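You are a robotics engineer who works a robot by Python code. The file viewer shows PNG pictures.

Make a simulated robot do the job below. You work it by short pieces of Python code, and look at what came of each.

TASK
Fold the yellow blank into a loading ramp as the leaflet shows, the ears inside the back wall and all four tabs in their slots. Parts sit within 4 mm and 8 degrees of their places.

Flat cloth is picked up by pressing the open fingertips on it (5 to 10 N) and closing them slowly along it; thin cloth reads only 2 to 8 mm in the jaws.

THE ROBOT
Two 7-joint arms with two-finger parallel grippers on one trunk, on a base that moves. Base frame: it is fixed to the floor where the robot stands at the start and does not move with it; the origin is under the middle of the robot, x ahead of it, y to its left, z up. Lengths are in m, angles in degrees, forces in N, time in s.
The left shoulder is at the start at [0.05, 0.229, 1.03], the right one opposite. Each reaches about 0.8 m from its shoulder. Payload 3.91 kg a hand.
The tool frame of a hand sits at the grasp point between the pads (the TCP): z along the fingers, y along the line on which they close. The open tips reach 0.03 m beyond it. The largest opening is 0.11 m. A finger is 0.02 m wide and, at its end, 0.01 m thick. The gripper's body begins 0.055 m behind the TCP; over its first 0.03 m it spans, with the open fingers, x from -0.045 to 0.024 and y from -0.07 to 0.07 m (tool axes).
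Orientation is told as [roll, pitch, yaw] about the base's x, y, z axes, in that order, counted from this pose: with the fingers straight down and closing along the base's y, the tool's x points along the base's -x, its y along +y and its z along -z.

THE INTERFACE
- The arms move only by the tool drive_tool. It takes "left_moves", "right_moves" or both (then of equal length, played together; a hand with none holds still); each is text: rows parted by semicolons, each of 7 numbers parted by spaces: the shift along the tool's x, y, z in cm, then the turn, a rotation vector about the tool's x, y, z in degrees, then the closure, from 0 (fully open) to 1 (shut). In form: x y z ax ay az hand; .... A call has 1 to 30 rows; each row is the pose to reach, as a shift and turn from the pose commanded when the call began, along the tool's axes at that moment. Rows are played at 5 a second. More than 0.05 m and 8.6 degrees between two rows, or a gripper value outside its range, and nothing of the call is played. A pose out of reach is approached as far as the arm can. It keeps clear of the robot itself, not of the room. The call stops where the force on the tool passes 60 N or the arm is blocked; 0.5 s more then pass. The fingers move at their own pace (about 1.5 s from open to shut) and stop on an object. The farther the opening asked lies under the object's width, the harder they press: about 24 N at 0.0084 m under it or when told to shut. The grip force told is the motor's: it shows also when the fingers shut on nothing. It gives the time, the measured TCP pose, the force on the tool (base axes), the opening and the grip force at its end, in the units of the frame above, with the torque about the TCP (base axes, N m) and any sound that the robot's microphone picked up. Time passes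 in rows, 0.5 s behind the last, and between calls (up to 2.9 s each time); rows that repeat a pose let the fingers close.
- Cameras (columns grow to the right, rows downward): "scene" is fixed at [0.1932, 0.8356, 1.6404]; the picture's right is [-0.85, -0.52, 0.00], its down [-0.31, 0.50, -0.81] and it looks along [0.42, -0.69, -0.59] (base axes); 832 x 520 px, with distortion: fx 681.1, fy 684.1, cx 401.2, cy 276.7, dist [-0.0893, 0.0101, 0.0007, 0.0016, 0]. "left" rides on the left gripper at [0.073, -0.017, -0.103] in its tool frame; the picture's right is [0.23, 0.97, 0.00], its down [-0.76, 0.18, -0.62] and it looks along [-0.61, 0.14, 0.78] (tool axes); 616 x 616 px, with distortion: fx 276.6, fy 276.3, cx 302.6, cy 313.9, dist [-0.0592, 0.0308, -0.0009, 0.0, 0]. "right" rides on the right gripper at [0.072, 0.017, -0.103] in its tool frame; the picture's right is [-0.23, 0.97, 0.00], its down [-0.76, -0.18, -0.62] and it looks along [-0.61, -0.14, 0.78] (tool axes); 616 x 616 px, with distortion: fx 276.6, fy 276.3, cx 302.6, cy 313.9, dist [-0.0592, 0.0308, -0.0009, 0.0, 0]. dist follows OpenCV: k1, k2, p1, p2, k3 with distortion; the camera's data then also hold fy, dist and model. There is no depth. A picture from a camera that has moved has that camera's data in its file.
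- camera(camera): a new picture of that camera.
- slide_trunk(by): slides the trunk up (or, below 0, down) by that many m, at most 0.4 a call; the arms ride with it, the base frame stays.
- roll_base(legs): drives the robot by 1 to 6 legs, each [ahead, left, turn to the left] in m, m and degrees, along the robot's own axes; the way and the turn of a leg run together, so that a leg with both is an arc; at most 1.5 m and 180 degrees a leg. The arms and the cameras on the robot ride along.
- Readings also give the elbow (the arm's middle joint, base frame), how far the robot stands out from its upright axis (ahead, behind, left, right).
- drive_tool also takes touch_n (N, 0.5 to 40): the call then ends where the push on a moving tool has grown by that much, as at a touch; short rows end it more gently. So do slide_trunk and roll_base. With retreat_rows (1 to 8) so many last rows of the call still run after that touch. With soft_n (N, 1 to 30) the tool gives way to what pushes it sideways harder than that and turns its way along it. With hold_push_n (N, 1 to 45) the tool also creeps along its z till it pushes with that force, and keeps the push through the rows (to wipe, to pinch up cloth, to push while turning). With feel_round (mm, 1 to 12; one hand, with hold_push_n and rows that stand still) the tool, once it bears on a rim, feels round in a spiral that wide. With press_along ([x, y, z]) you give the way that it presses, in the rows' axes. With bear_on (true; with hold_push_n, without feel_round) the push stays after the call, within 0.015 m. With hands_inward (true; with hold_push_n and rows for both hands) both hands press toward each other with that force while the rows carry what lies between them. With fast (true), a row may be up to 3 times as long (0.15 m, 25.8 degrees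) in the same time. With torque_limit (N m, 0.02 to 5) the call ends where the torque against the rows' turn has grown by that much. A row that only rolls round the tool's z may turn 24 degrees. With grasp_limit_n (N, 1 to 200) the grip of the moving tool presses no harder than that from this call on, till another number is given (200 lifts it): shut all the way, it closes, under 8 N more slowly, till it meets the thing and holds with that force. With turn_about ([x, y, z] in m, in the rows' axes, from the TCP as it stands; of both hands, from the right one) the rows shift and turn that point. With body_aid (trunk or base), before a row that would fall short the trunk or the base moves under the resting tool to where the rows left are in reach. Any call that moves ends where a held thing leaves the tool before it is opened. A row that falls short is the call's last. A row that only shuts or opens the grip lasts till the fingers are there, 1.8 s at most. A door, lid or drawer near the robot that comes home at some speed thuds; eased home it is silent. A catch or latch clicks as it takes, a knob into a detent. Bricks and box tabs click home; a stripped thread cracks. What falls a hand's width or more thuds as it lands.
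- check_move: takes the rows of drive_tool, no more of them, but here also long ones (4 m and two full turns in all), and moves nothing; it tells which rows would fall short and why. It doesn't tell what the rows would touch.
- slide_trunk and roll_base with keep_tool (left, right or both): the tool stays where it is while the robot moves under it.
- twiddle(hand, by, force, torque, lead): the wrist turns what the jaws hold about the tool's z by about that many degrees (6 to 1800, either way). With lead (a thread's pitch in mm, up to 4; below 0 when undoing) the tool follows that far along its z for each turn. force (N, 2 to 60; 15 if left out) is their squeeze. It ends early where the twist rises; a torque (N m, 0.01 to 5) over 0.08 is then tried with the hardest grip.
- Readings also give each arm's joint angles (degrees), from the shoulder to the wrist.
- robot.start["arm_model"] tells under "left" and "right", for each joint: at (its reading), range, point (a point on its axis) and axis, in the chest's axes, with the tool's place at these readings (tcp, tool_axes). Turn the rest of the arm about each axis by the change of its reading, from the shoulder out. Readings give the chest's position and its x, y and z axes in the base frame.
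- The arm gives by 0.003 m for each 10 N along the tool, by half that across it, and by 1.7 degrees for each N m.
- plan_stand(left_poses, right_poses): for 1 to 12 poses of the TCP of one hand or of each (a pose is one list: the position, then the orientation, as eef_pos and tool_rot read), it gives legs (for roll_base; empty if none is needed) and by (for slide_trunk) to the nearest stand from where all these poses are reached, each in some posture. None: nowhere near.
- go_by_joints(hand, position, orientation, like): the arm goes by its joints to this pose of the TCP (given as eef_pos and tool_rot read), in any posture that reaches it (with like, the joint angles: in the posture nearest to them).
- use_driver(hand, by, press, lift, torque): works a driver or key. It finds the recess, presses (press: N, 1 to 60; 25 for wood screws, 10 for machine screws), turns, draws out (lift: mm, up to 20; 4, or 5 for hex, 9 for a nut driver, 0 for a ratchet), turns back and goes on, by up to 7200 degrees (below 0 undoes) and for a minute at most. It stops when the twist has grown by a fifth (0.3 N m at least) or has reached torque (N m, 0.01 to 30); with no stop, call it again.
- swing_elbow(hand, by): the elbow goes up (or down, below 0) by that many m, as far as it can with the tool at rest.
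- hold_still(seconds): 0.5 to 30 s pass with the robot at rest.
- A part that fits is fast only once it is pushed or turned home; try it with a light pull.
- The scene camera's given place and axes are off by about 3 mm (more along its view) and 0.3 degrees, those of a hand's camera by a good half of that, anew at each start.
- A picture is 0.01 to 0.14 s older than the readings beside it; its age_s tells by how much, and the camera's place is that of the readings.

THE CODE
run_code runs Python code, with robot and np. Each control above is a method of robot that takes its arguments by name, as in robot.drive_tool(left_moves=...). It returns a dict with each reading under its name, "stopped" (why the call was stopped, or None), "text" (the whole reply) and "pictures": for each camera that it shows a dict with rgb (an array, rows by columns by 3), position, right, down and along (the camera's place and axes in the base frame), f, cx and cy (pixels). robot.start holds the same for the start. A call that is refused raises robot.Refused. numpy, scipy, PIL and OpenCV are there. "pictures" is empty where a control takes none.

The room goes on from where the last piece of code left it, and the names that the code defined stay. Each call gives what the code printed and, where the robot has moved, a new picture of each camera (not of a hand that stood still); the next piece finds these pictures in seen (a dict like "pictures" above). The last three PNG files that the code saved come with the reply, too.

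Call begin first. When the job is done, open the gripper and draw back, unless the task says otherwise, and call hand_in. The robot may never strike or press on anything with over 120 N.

Request:
begin()

```text
The code runs in /workdir/runs/start0.
time: 0.0
left_eef_pos: [0.506, 0.2265, 1.0767]
left_tool_rot: [0.0, 0.0, 0.1]
left_wrist_force: [0.1, -0.2, -0.4]
left_wrist_torque: [0.0, -0.01, 0.0]
left_width: 0.1099
left_finger_force: 0.0
left_joint angles: [112.9, 35.6, -82.4, 73.7, -76.8, 114.9, -137.6]
left_elbow: [0.2909, 0.3923, 1.132]
right_eef_pos: [0.3965, -0.1271, 1.1132]
right_tool_rot: [-0.1, 0.1, 0.0]
right_wrist_force: [0.3, 0.0, -0.3]
right_wrist_torque: [-0.02, 0.03, -0.01]
right_width: 0.1099
right_finger_force: 0.1
right_joint angles: [118.9, 31.2, -77.1, 91.9, -61.8, 115.2, -109.9]
right_elbow: [0.2909, -0.3765, 1.1699]
trunk travel left (down, up): [-0.25, 0.253]
robot x, y, heading: [-0.0011, -0.0001, 0.1]
stands out: [0.553, 0.295, 0.459, 0.44]
chest position: [0.001, -0.0006, 1.0301]
chest axes: [[1.0, 0.0, 0.0], [0.0, 1.0, 0.0], [0.0, 0.0, 1.0]]
at 0 s; pictures: scene, right, left
```

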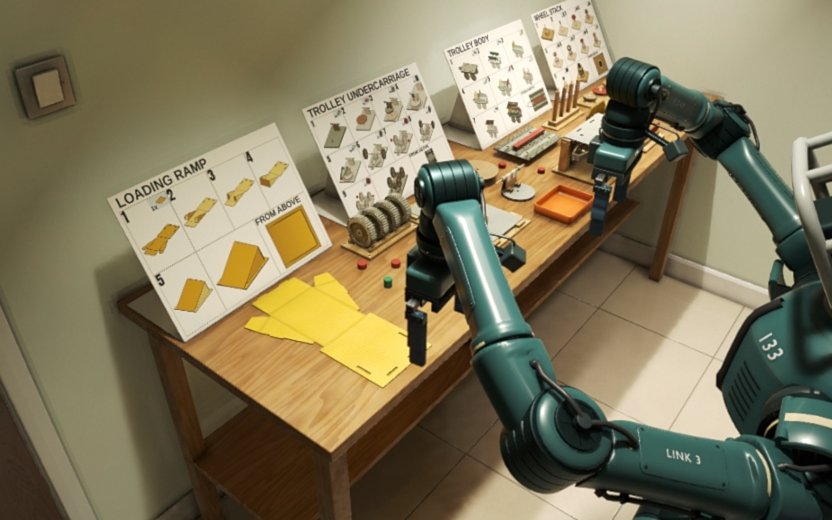

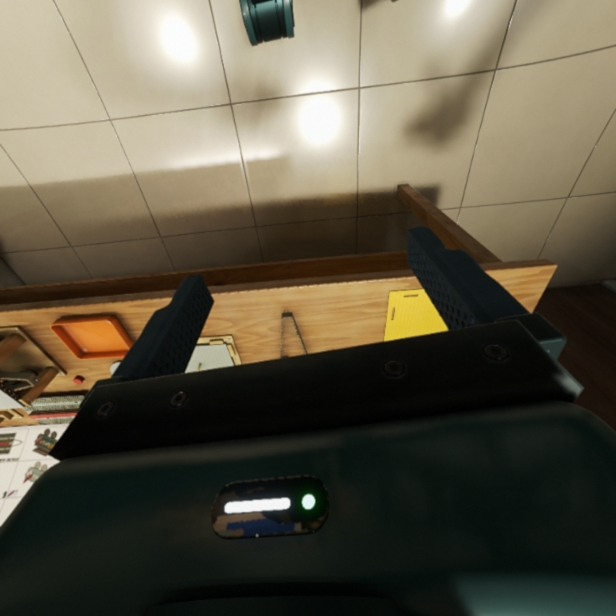

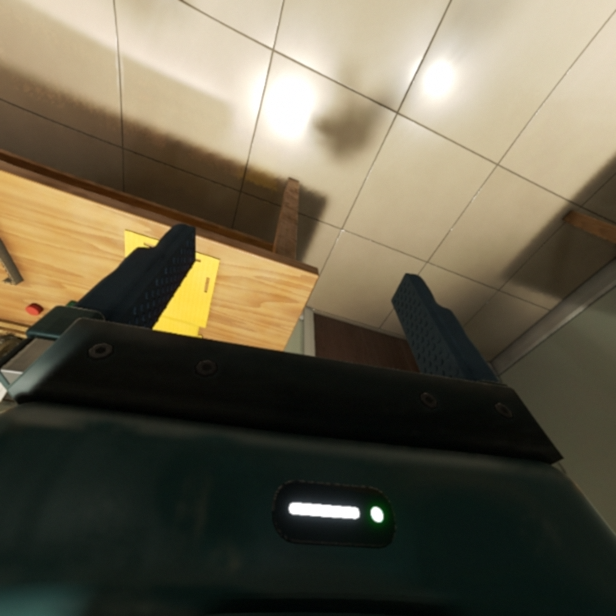

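```python
from PIL import Image
import cv2
print(robot.start.keys())
p=robot.start['pictures']['scene']
print({k:v for k,v in p.items() if k!='rgb'})
im=Image.fromarray(p['rgb'])
im.crop((90,110,350,350)).resize((1300,1200),Image.LANCZOS).save('a.png')
im.crop((230,250,450,400)).resize((1320,900),Image.LANCZOS).save('b.png')
print(robot.start['arm_model'])
print(robot.start['text'])
```

```text
dict_keys(['stopped', 'text', 'time', 'left_eef_pos', 'left_tool_rot', 'left_wrist_force', 'left_wrist_torque', 'left_width', 'left_finger_force', 'left_joint angles', 'left_elbow', 'right_eef_pos', 'right_tool_rot', 'right_wrist_force', 'right_wrist_torque', 'right_width', 'right_finger_force', 'right_joint angles', 'right_elbow', 'trunk travel left (down, up)', 'robot x, y, heading', 'stands out', 'chest position', 'chest axes', 'pictures', 'arm_model'])
{'position': array([0.1932, 0.8356, 1.6404]), 'right': array([-0.8528, -0.5223,  0.    ]), 'down': array([-0.308 ,  0.5029, -0.8076]), 'along': array([ 0.4218, -0.6887, -0.5898]), 'f': 681.1, 'cx': 401.2, 'cy': 276.7, 'fy': 684.1, 'dist': array([-0.0893,  0.0101,  0.0007,  0.0016,  0.    ]), 'model': 'radial', 'age_s': 0.016}
{'left': {'at': [112.93, 35.59, -82.39, 73.71, -76.84, 114.92, -137.65], 'range': [[-66.0, 170.0], [-23.0, 147.0], [-147.0, 147.0], [2.0, 144.0], [-164.0, 164.0], [-115.0, 115.0], [-172.0, 172.0]], 'point': [[0.05, 0.1646, 0.0], [0.05, 0.229, 0.0], [0.1196, 0.2831, 0.0295], [0.2918, 0.3933, 0.1052], [0.3678, 0.3504, 0.1498], [0.5046, 0.2259, 0.2358], [0.5046, 0.2259, 0.1808]], 'axis': [[0.0, -1.0, 0.0], [-0.3897, 0.0, 0.9209], [-0.7489, -0.582, -0.3169], [0.4572, -0.1076, -0.8828], [-0.6705, 0.6104, -0.4217], [0.673, 0.7397, 0.0005], [-0.0006, -0.0002, 1.0]], 'slides': [False, False, False, False, False, False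, False], 'tcp': [0.5047, 0.2259, 0.0458], 'tool_axes': [[-1.0, -0.001, -0.0006], [-0.001, 1.0, 0.0002], [0.0006, 0.0002, -1.0]]}, 'right': {'at': [118.87, 31.15, -77.07, 91.9, -61.77, 115.16, -109.92], 'range': [[-66.0, 170.0], [-23.0, 147.0], [-147.0, 147.0], [2.0, 144.0], [-164.0, 164.0], [-115.0, 115.0], [-172.0, 172.0]], 'point': [[0.05, -0.1646, 0.0], [0.05, -0.229, 0.0], [0.1197, -0.2771, 0.0384], [0.289, -0.3727, 0.1369], [0.3338, -0.3008, 0.1863], [0.3967, -0.1272, 0.2731], [0.3967, -0.1272, 0.2181]], 'axis': [[0.0, -1.0, 0.0], [0.4829, 0.0, -0.8757], [0.7494, -0.5173, 0.4132], [-0.572, -0.1915, 0.7976], [0.3084, 0.8508, 0.4255], [-0.9402, 0.3406, 0.0005], [-0.0003, 0.0004, -1.0]], 'slides': [False, False, False, False, False, False, False], 'tcp': [0.3966, -0.1272, 0.0831], 'tool_axes': [[-1.0, -0.0002, 0.0003], [-0.0002, 1.0, 0.0004], [-0.0003, 0.0004, -1.0]]}}
time: 0.0
left_eef_pos: [0.506, 0.2265, 1.0767]
left_tool_rot: [0.0, 0.0, 0.1]
left_wrist_force: [0.1, -0.2, -0.4]
left_wrist_torque: [0.0, -0.01, 0.0]
left_width: 0.1099
left_finger_force: 0.0
left_joint angles: [112.9, 35.6, -82.4, 73.7, -76.8, 114.9, -137.6]
left_elbow: [0.2909, 0.3923, 1.132]
right_eef_pos: [0.3965, -0.1271, 1.1132]
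right_tool_rot: [-0.1, 0.1, 0.0]
right_wrist_force: [0.3, 0.0, -0.3]
right_wrist_torque: [-0.02, 0.03, -0.01]
right_width: 0.1099
right_finger_force: 0.1
right_joint angles: [118.9, 31.2, -77.1, 91.9, -61.8, 115.2, -109.9]
right_elbow: [0.2909, -0.3765, 1.1699]
trunk travel left (down, up): [-0.25, 0.253]
robot x, y, heading: [-0.0011, -0.0001, 0.1]
stands out: [0.553, 0.295, 0.459, 0.44]
chest position: [0.001, -0.0006, 1.0301]
chest axes: [[1.0, 0.0, 0.0], [0.0, 1.0, 0.0], [0.0, 0.0, 1.0]]
at 0 s; pictures: a.png, b.png
```

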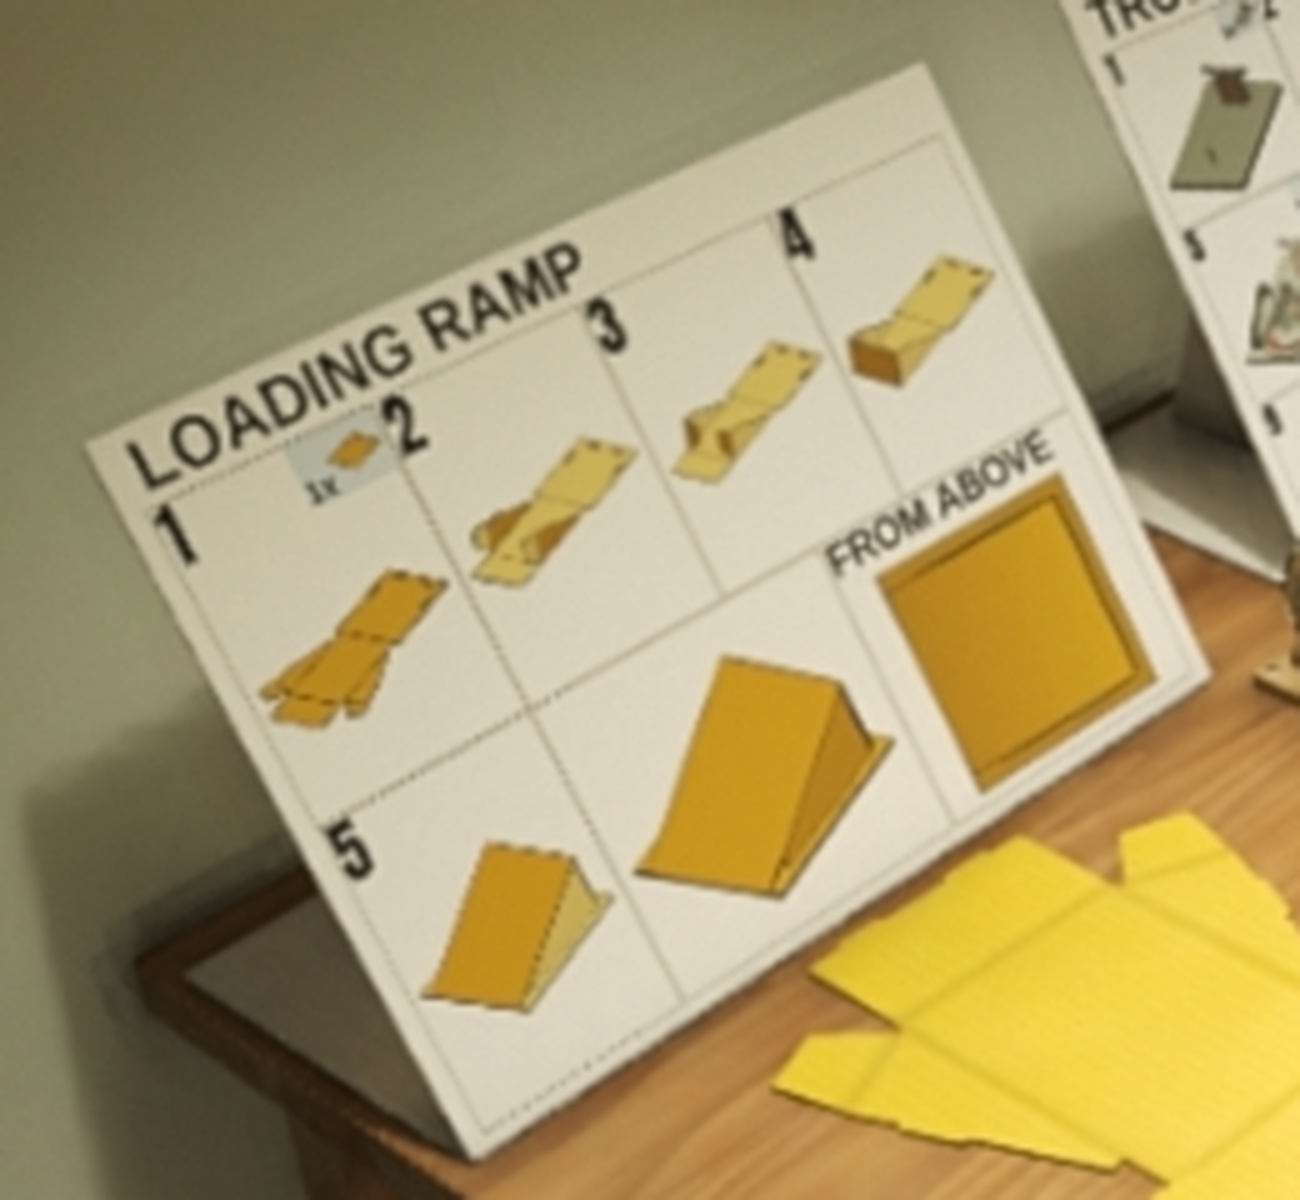

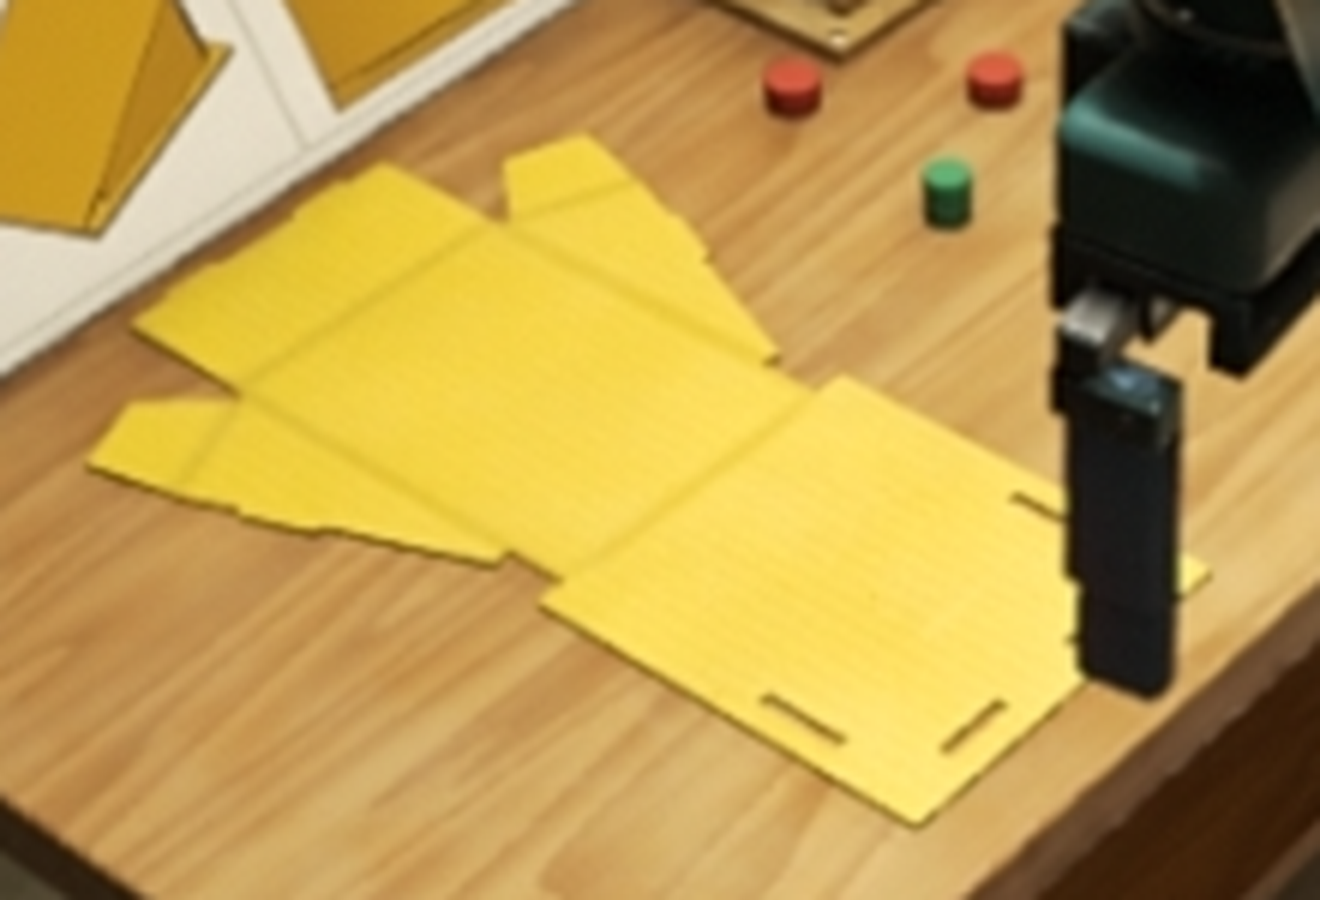

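```python
from scipy.spatial.transform import Rotation as Rot
np.set_printoptions(precision=4,suppress=True)
R0=np.diag([-1.,1,-1])
def rpy2R(rpy): return Rot.from_euler('xyz',rpy,degrees=True).as_matrix()@R0
def R2rpy(R): return Rot.from_matrix(R@R0).as_euler('xyz',degrees=True)
def Kof(p): return np.array([[p['f'],0,p['cx']],[0,p['fy'],p['cy']],[0,0,1.]])
def Rc(p):
    M=np.array([p['right'],p['down'],p['along']],float)
    u,s,vt=np.linalg.svd(M); return u@vt
def ray(p,uv):
    n=cv2.undistortPointsIter(np.array(uv,float).reshape(-1,1,2),Kof(p),np.array(p['dist'],float),None,None,(3,100,1e-9)).reshape(-1,2)
    d=np.c_[n,np.ones(len(n))]@Rc(p)
    d/=np.linalg.norm(d,axis=1)[:,None]
    return d if len(d)>1 else d[0]
def onz(p,uv,z):
    d=ray(p,uv); o=np.array(p['position'])
    t=(z-o[2])/d[...,2]
    return o+d*t[...,None] if d.ndim>1 else o+d*t
def proj(p,X):
    X=np.array(X,float).reshape(-1,3)
    c=(X-p['position'])@Rc(p).T
    uv,_=cv2.projectPoints(c,np.zeros(3),np.zeros(3),Kof(p),np.array(p['dist'],float))
    return uv.reshape(-1,2)
def tri(obs):
    A=np.zeros((3,3));b=np.zeros(3)
    for p,uv in obs:
        d=ray(p,uv);M=np.eye(3)-np.outer(d,d);A+=M;b+=M@p['position']
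    X=np.linalg.solve(A,b)
    return X,[float(np.linalg.norm(proj(p,X)[0]-uv).round(1)) for p,uv in obs]
P=robot.start['pictures']
print(tri([(P['scene'],(382.8,387.5)),(P['left'],(219,259))]))
print(tri([(P['scene'],(431.7,345.7)),(P['left'],(125,231)),(P['right'],(389,291))]))
print(tri([(P['scene'],(332,455)),(P['left'],(318,275)),(P['right'],(557,265))]))
```

```text
(array([0.6671, 0.124 , 0.7752]), [0.0, 0.0])
(array([ 0.6471, -0.0162,  0.7784]), [1.0, 1.9, 0.5])
(array([0.659 , 0.29  , 0.7744]), [1.8, 1.0, 1.2])
at 0 s; pictures: none, as the robot has not moved
```

```python
def ortho(p,x0,x1,y0,y1,z,s=2000,grid=0.05):
    # up = +x, right = -y
    H=int((x1-x0)*s);W=int((y1-y0)*s)
    xs=x1-(np.arange(H)+.5)/s; ys=y1-(np.arange(W)+.5)/s
    X,Y=np.meshgrid(xs,ys,indexing='ij')
    pts=np.stack([X,Y,np.full_like(X,z)],-1).reshape(-1,3)
    c=(pts-p['position'])@Rc(p).T
    x=c[:,0]/c[:,2];y=c[:,1]/c[:,2];r2=x*x+y*y
    k1,k2,p1,p2,k3=p['dist']
    rad=1+k1*r2+k2*r2*r2
    u=(x*rad+2*p1*x*y+p2*(r2+2*x*x))*p['f']+p['cx']; v=(y*rad+p1*(r2+2*y*y)+2*p2*x*y)*p['fy']+p['cy']
    u[c[:,2]<=0]=-10
    out=cv2.remap(np.ascontiguousarray(p['rgb']),u.reshape(H,W).astype('f4'),v.reshape(H,W).astype('f4'),cv2.INTER_CUBIC)
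    if grid:
        for gx in np.arange(np.ceil(x0/grid)*grid,x1,grid):
            r=int((x1-gx)*s); cv2.line(out,(0,r),(12,r),(0,0,255),1); cv2.putText(out,'%.2f'%gx,(14,r+4),0,.45,(0,0,255),1)
            for gy in np.arange(np.ceil(y0/grid)*grid,y1,grid):
                cv2.drawMarker(out,(int((y1-gy)*s),r),(0,0,255),0,7,1)
        for gy in np.arange(np.ceil(y0/grid)*grid,y1,grid):
            c_=int((y1-gy)*s); cv2.line(out,(c_,0),(c_,12),(0,0,255),1); cv2.putText(out,'%.2f'%gy,(c_-16,26),0,.45,(0,0,255),1)
    return out
def save(a,n): Image.fromarray(a).save(n)
save(ortho(P['scene'],0.58,1.2,-0.3,0.35,0.776,s=1700),'a.png')
```

```text
at 0 s; pictures: a.png
```

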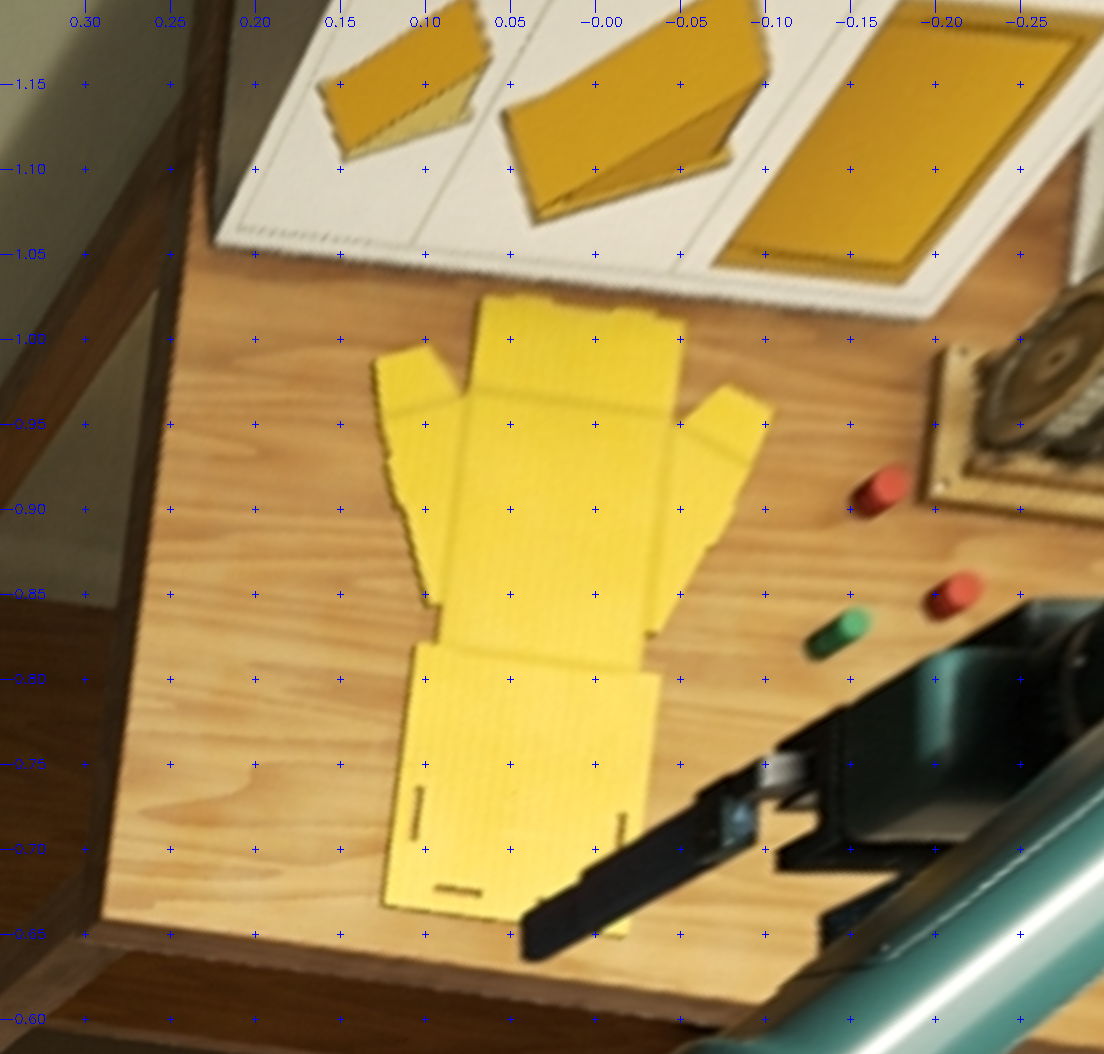

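```python
S={'r':robot.start}
cmd={}; grip={'left':0.,'right':0.}
def meas(h,r=None):
    r=r or S['r']; return np.array(r[h+'_eef_pos'],float),rpy2R(r[h+'_tool_rot'])
def sync(h=None):
    for k in ([h] if h else ['left','right']): cmd[k]=meas(k)
sync()
def brief(r,hs=('left','right')):
    print('t',r['time'],'stopped:',r['stopped'])
    for h in hs:
        print(' ',h,r[h+'_eef_pos'],r[h+'_tool_rot'],'F',r[h+'_wrist_force'],'T',r[h+'_wrist_torque'],'w',r[h+'_width'],'gf',r[h+'_finger_force'])
    known=('time','left_','right_','trunk travel','robot x','stands out','chest ')
    for l in r['text'].split('\n'):
        if l.strip() and not l.startswith(known): print('  >>',l)
def interp(a,b,dp=0.04,da=7.,n=None):
    (p0,Ra),(p1,Rb)=a,b
    rv=Rot.from_matrix(Ra.T@Rb).as_rotvec()
    if n is None: n=max(1,int(np.ceil(max(np.linalg.norm(p1-p0)/dp,np.degrees(np.linalg.norm(rv))/da)-1e-9)))
    return [(p0+(p1-p0)*k/n,Ra@Rot.from_rotvec(rv*k/n).as_matrix()) for k in range(1,n+1)]
def rows(h,poses,g):
    p0,Ra=cmd[h]; out=[]
    if np.isscalar(g): g=[g]*len(poses)
    for (p,R),gg in zip(poses,g):
        s=Ra.T@(np.array(p)-p0)*100; rv=Rot.from_matrix(Ra.T@R).as_rotvec(degrees=True)
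        out.append('%.3f %.3f %.3f %.3f %.3f %.3f %.4f'%(*s,*rv,gg))
    return '; '.join(out)
def play(paths,g=None,quiet=False,**kw):
    # paths: {hand:[(p,R),...]}
    n=max(len(v) for v in paths.values())
    paths={h:list(v)+[v[-1]]*(n-len(v)) for h,v in paths.items()}
    g=g or {}
    gs={}
    for h in paths:
        x=g.get(h,grip[h]); x=[x]*n if np.isscalar(x) else list(x)+[x[-1]]*(n-len(x)); gs[h]=x
    for i in range(0,n,30):
        a={h+'_moves':rows(h,v[i:i+30],gs[h][i:i+30]) for h,v in paths.items()}
        r=robot.drive_tool(**a,**kw); S['r']=r
        for h,v in paths.items():
            grip[h]=gs[h][i:i+30][-1]
            if r['stopped']: sync(h)
            else: cmd[h]=v[i:i+30][-1]
        if r['stopped']: break
    if not quiet: brief(r,list(paths))
    return r
def path(h,way,dp=0.04,da=7.):
    cur=cmd[h]; out=[]
    for w in way:
        w=(np.array(w[0],float),cur[1] if w[1] is None else w[1])
        out+=interp(cur,w,dp,da); cur=w
    return out
def mv(h,p,R=None,g=None,dp=0.04,da=7.,**kw):
    return play({h:path(h,[(p,R)],dp,da)},None if g is None else {h:g},**kw)
def chk(h,way):
    cur=cmd[h]; L=[]
    for w in way:
        w=(np.array(w[0],float),cur[1] if w[1] is None else w[1]); L.append(w); cur=w
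    r=robot.check_move(**{h+'_moves':rows(h,L,grip[h])}); print(r['text']); return r
r=robot.roll_base(legs=[[0.20,0.02,-7]]); S['r']=r; sync(); print(r['text'])
```

```text
time: 1.9
left_eef_pos: [0.7303, 0.1734, 1.075]
left_tool_rot: [0.0, 0.1, -6.9]
left_wrist_force: [-1.7, 0.2, 0.4]
left_wrist_torque: [0.01, 0.02, 0.01]
left_width: 0.1099
left_finger_force: 0.0
left_joint angles: [112.9, 35.6, -82.4, 73.7, -76.8, 114.9, -137.6]
left_elbow: [0.5386, 0.3647, 1.1333]
right_eef_pos: [0.5814, -0.1652, 1.1126]
right_tool_rot: [0.0, 0.1, -7.0]
right_wrist_force: [-0.8, -0.1, -0.7]
right_wrist_torque: [0.01, -0.01, 0.02]
right_width: 0.1099
right_finger_force: 0.1
right_joint angles: [118.9, 31.1, -77.1, 91.9, -61.8, 115.2, -109.9]
right_elbow: [0.4458, -0.396, 1.1689]
trunk travel left (down, up): [-0.25, 0.253]
robot x, y, heading: [0.2029, 0.005, -6.8]
stands out: [0.553, 0.295, 0.459, 0.44]
chest position: [0.2021, 0.0084, 1.03]
chest axes: [[0.9927, -0.1204, -0.0002], [0.1204, 0.9927, -0.0001], [0.0002, 0.0, 1.0]]
at 2 s; pictures: scene, right, left
```

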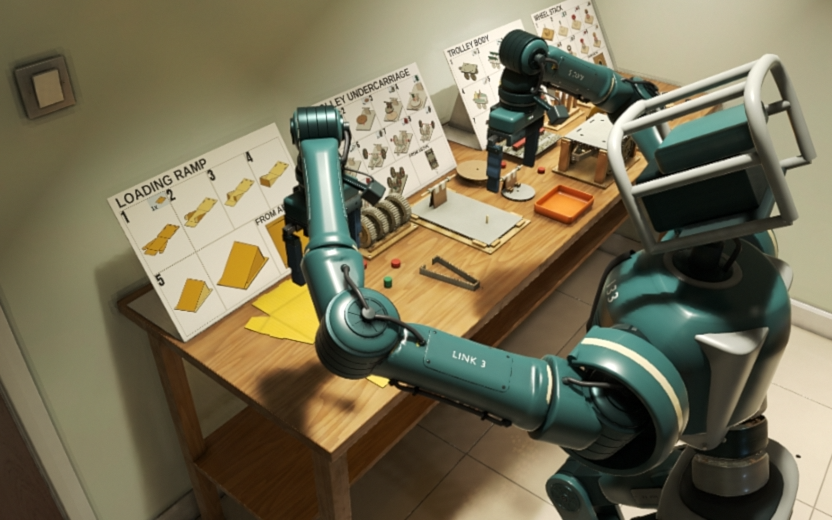

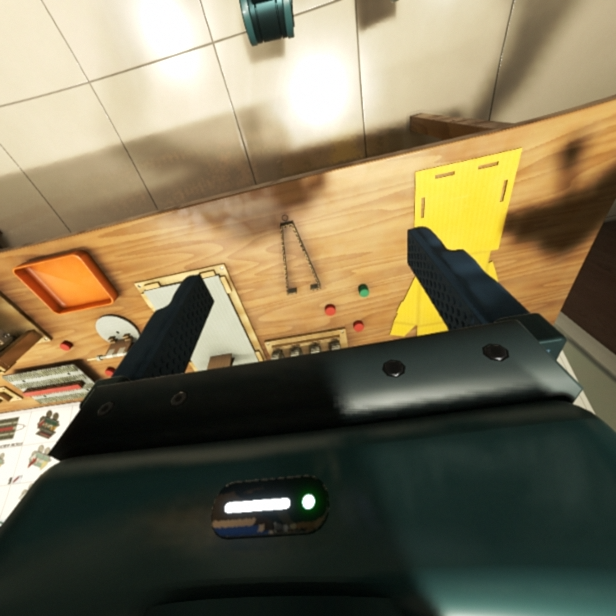

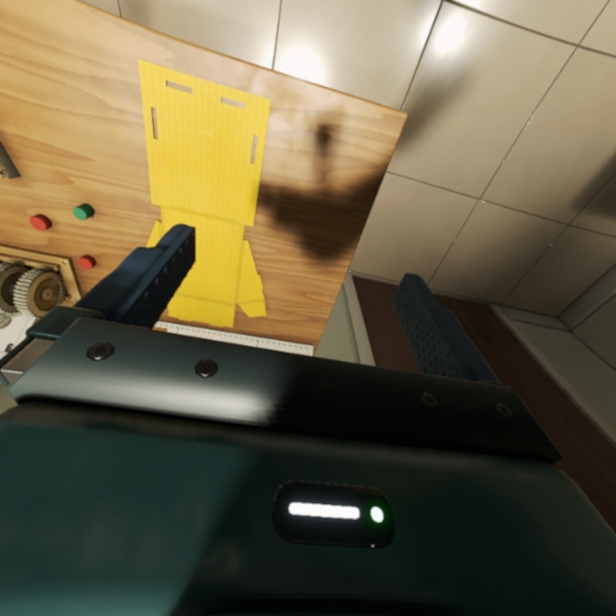

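```python
R=rpy2R([0,-62,-7])
chk('left',[((0.93,0.06,1.0),R)])
r=mv('left',(0.93,0.06,1.0),R)
p=robot.camera(camera='left')['pictures']['left']
Image.fromarray(p['rgb']).rotate(180).crop((0,250,616,616)).resize((1540,915),Image.LANCZOS).save('a.png')
```

```text
every row is in reach
t 4.1 stopped: None
  left [0.9283, 0.0594, 1.0036] [0.2, -62.2, -7.4] F [0.9, 0.5, 0.3] T [0.01, 0.04, -0.01] w 0.1099 gf 0.0
  >> left joints allow a turn about the tool's z of: [80.0, -310.0]
at 4 s; pictures: scene, left, a.png
```

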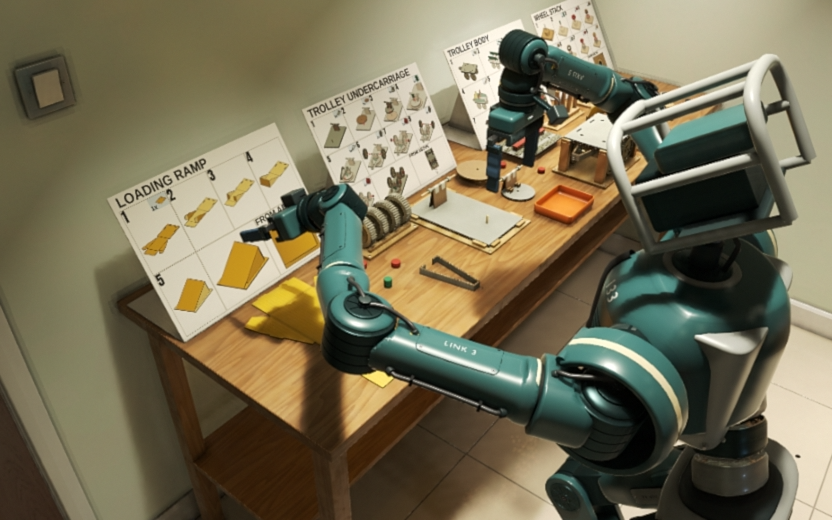

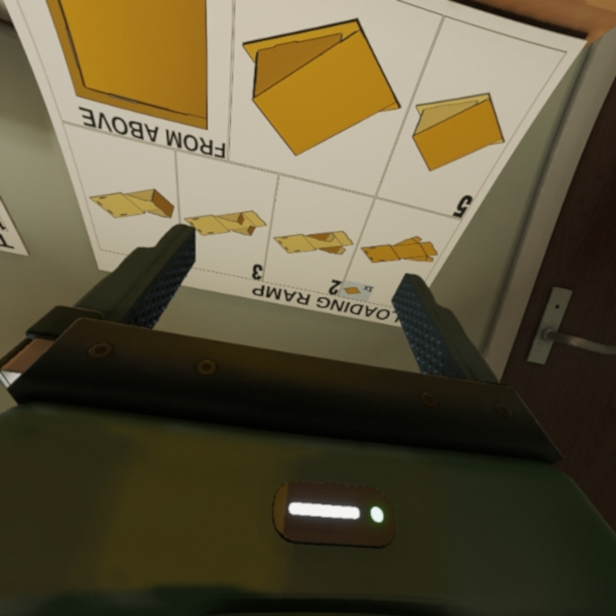

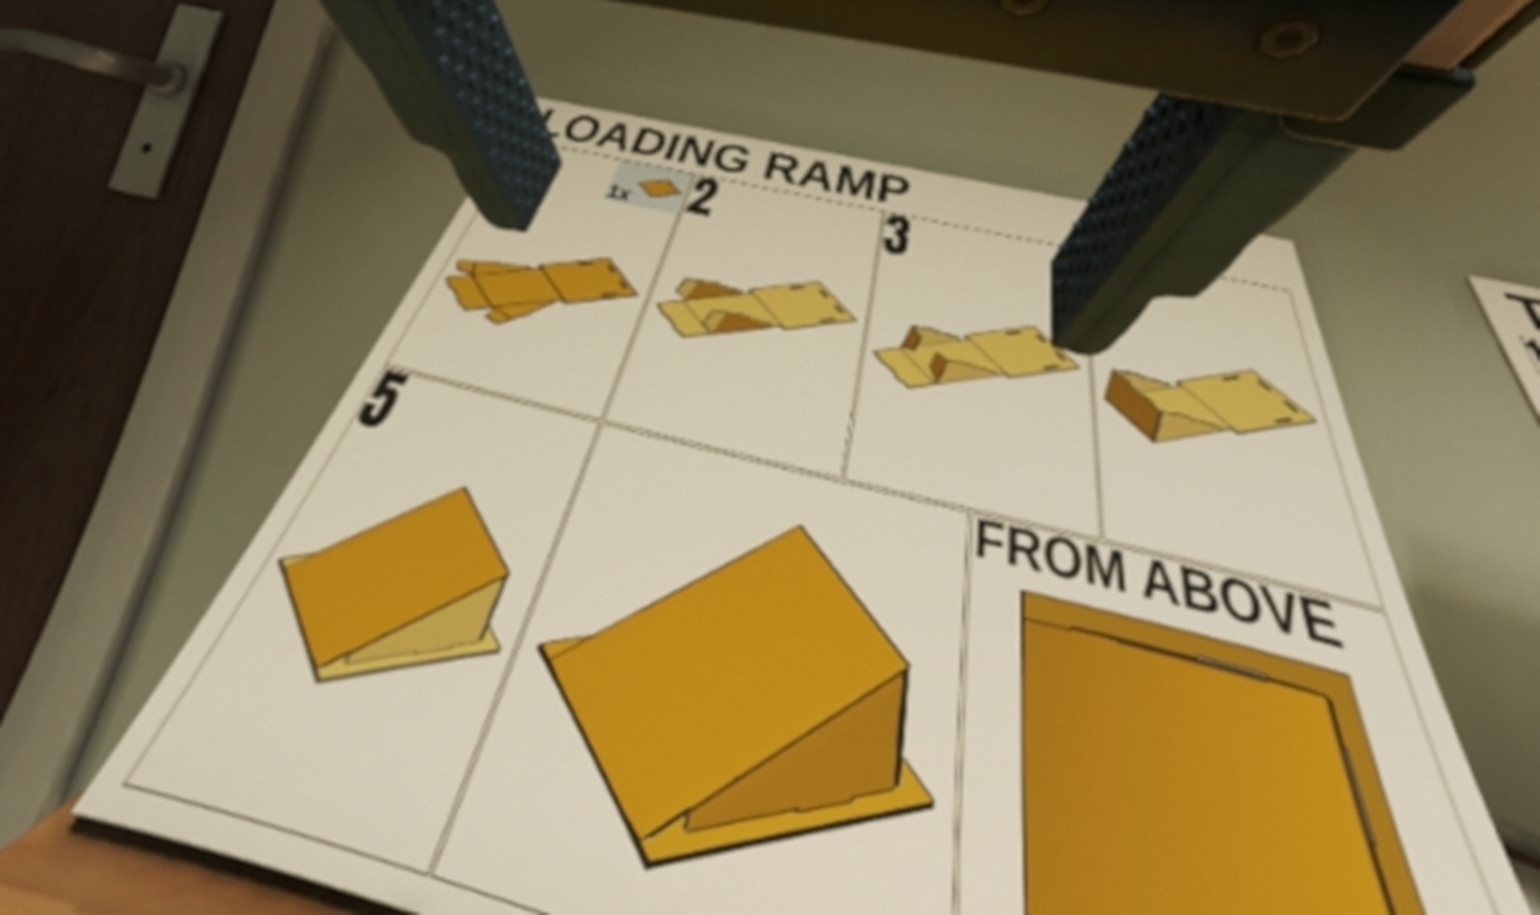

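```python
R=rpy2R([0,-50,-7])
r=mv('left',(1.0,0.03,1.075),R)
p=robot.camera(camera='left')['pictures']['left']
Image.fromarray(p['rgb']).rotate(180).crop((100,300,616,616)).resize((1548,948),Image.LANCZOS).save('a.png')
```

```text
t 5.5 stopped: None
  left [0.9907, 0.0341, 1.0671] [0.2, -52.0, -7.1] F [-0.7, -0.9, -0.1] T [0.01, 0.04, 0.0] w 0.1099 gf 0.0
  >> left hand out of reach, approached as far as the arm can: row 3 (row 3: the arm is stretched; short by 0.015 m and 2.0 degrees)
  >> left joints allow a turn about the tool's z of: [10.0, -330.0]
at 6 s; pictures: scene, left, a.png
```

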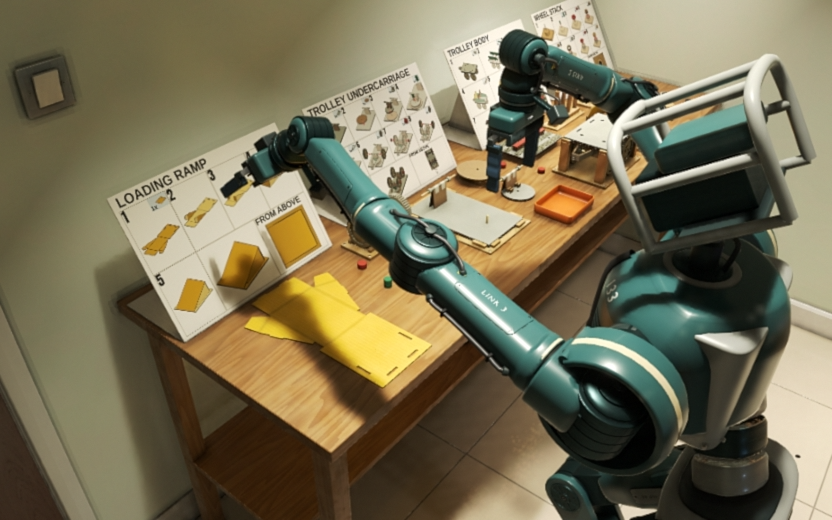

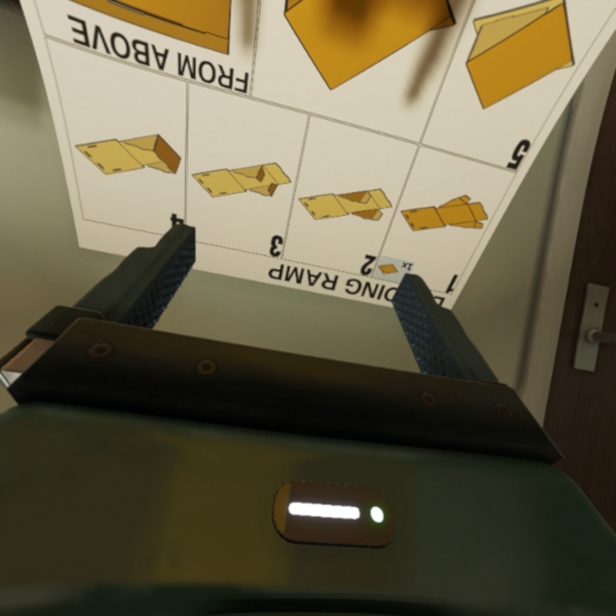

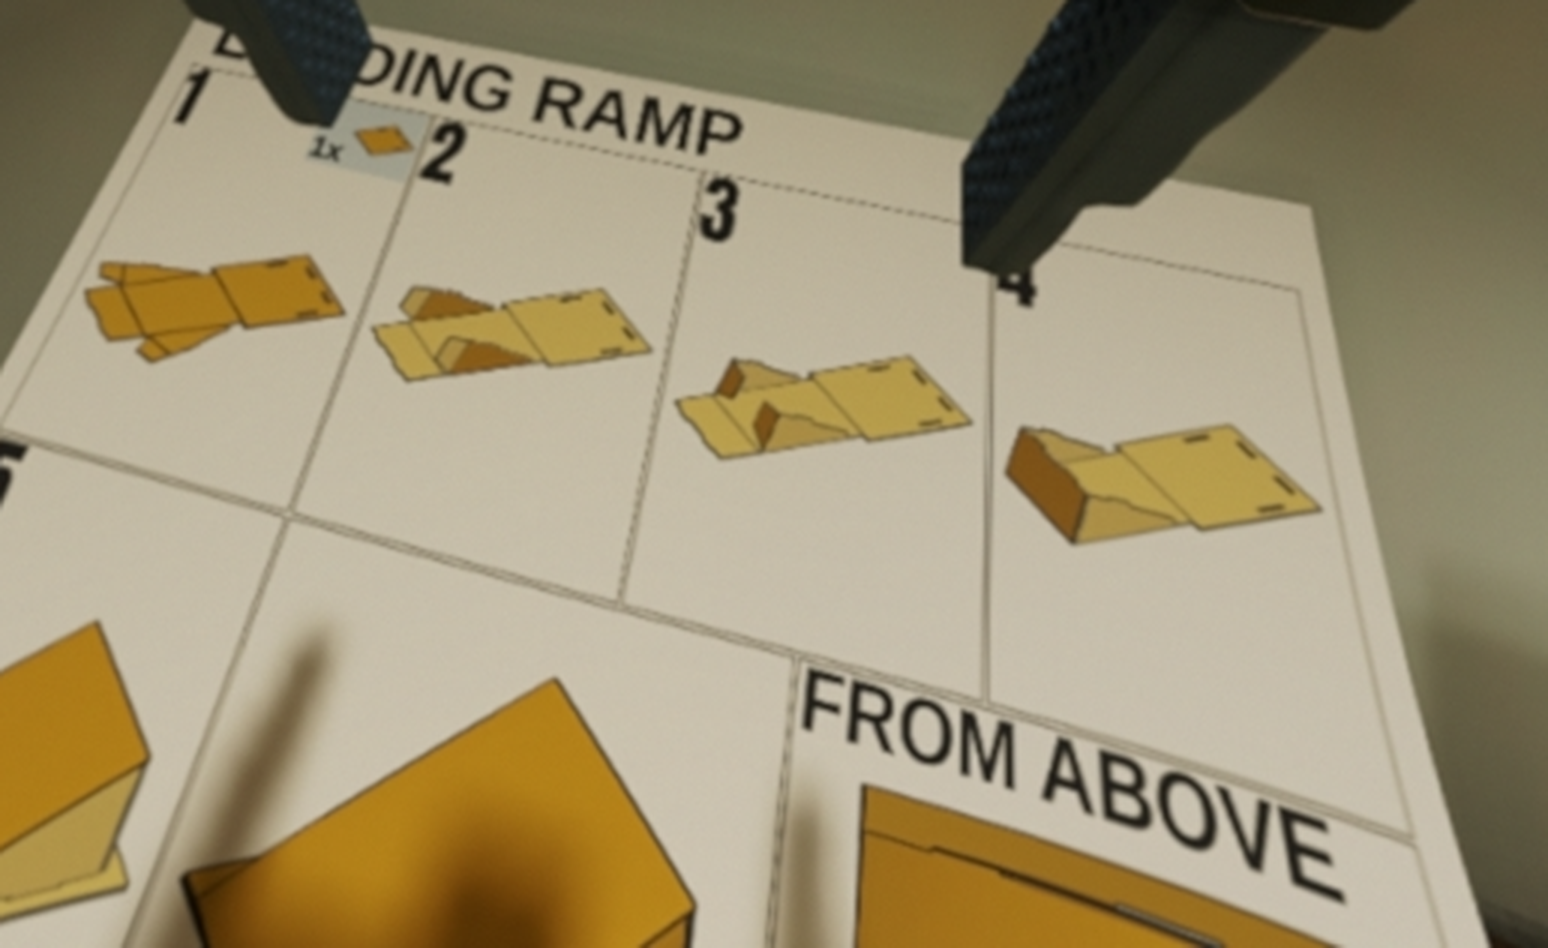

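```python
V={}
def cam(n): return robot.camera(camera=n)['pictures'][n]
sync('left')
R=rpy2R([0,-15,-7])
r=mv('left',(0.92,0.04,0.93),rpy2R([0,-25,-7]))
V['a']=cam('left')
save(ortho(V['a'],0.78,1.05,-0.13,0.15,0.777,s=4000),'a.png')
r=mv('left',(0.76,0.06,0.90),rpy2R([0,0,-7]))
V['b']=cam('left')
save(ortho(V['b'],0.62,0.89,-0.1,0.18,0.777,s=4000),'b.png')
save(V['a']['rgb'],'c.png')
```

```text
t 6.9 stopped: None
  left [0.9174, 0.0394, 0.9279] [0.2, -24.8, -7.1] F [-0.3, 0.6, 0.4] T [0.0, 0.04, 0.0] w 0.1099 gf 0.0
  >> left joints allow a turn about the tool's z of: [20.0, -320.0]
t 8.3 stopped: None
  left [0.7613, 0.0567, 0.8991] [0.0, 0.1, -7.1] F [-0.9, -0.2, -0.1] T [-0.01, 0.02, -0.02] w 0.1099 gf 0.1
  >> left joints allow a turn about the tool's z of: [40.0, -300.0]
at 8 s; pictures: scene, left, a.png, b.png, c.png
```

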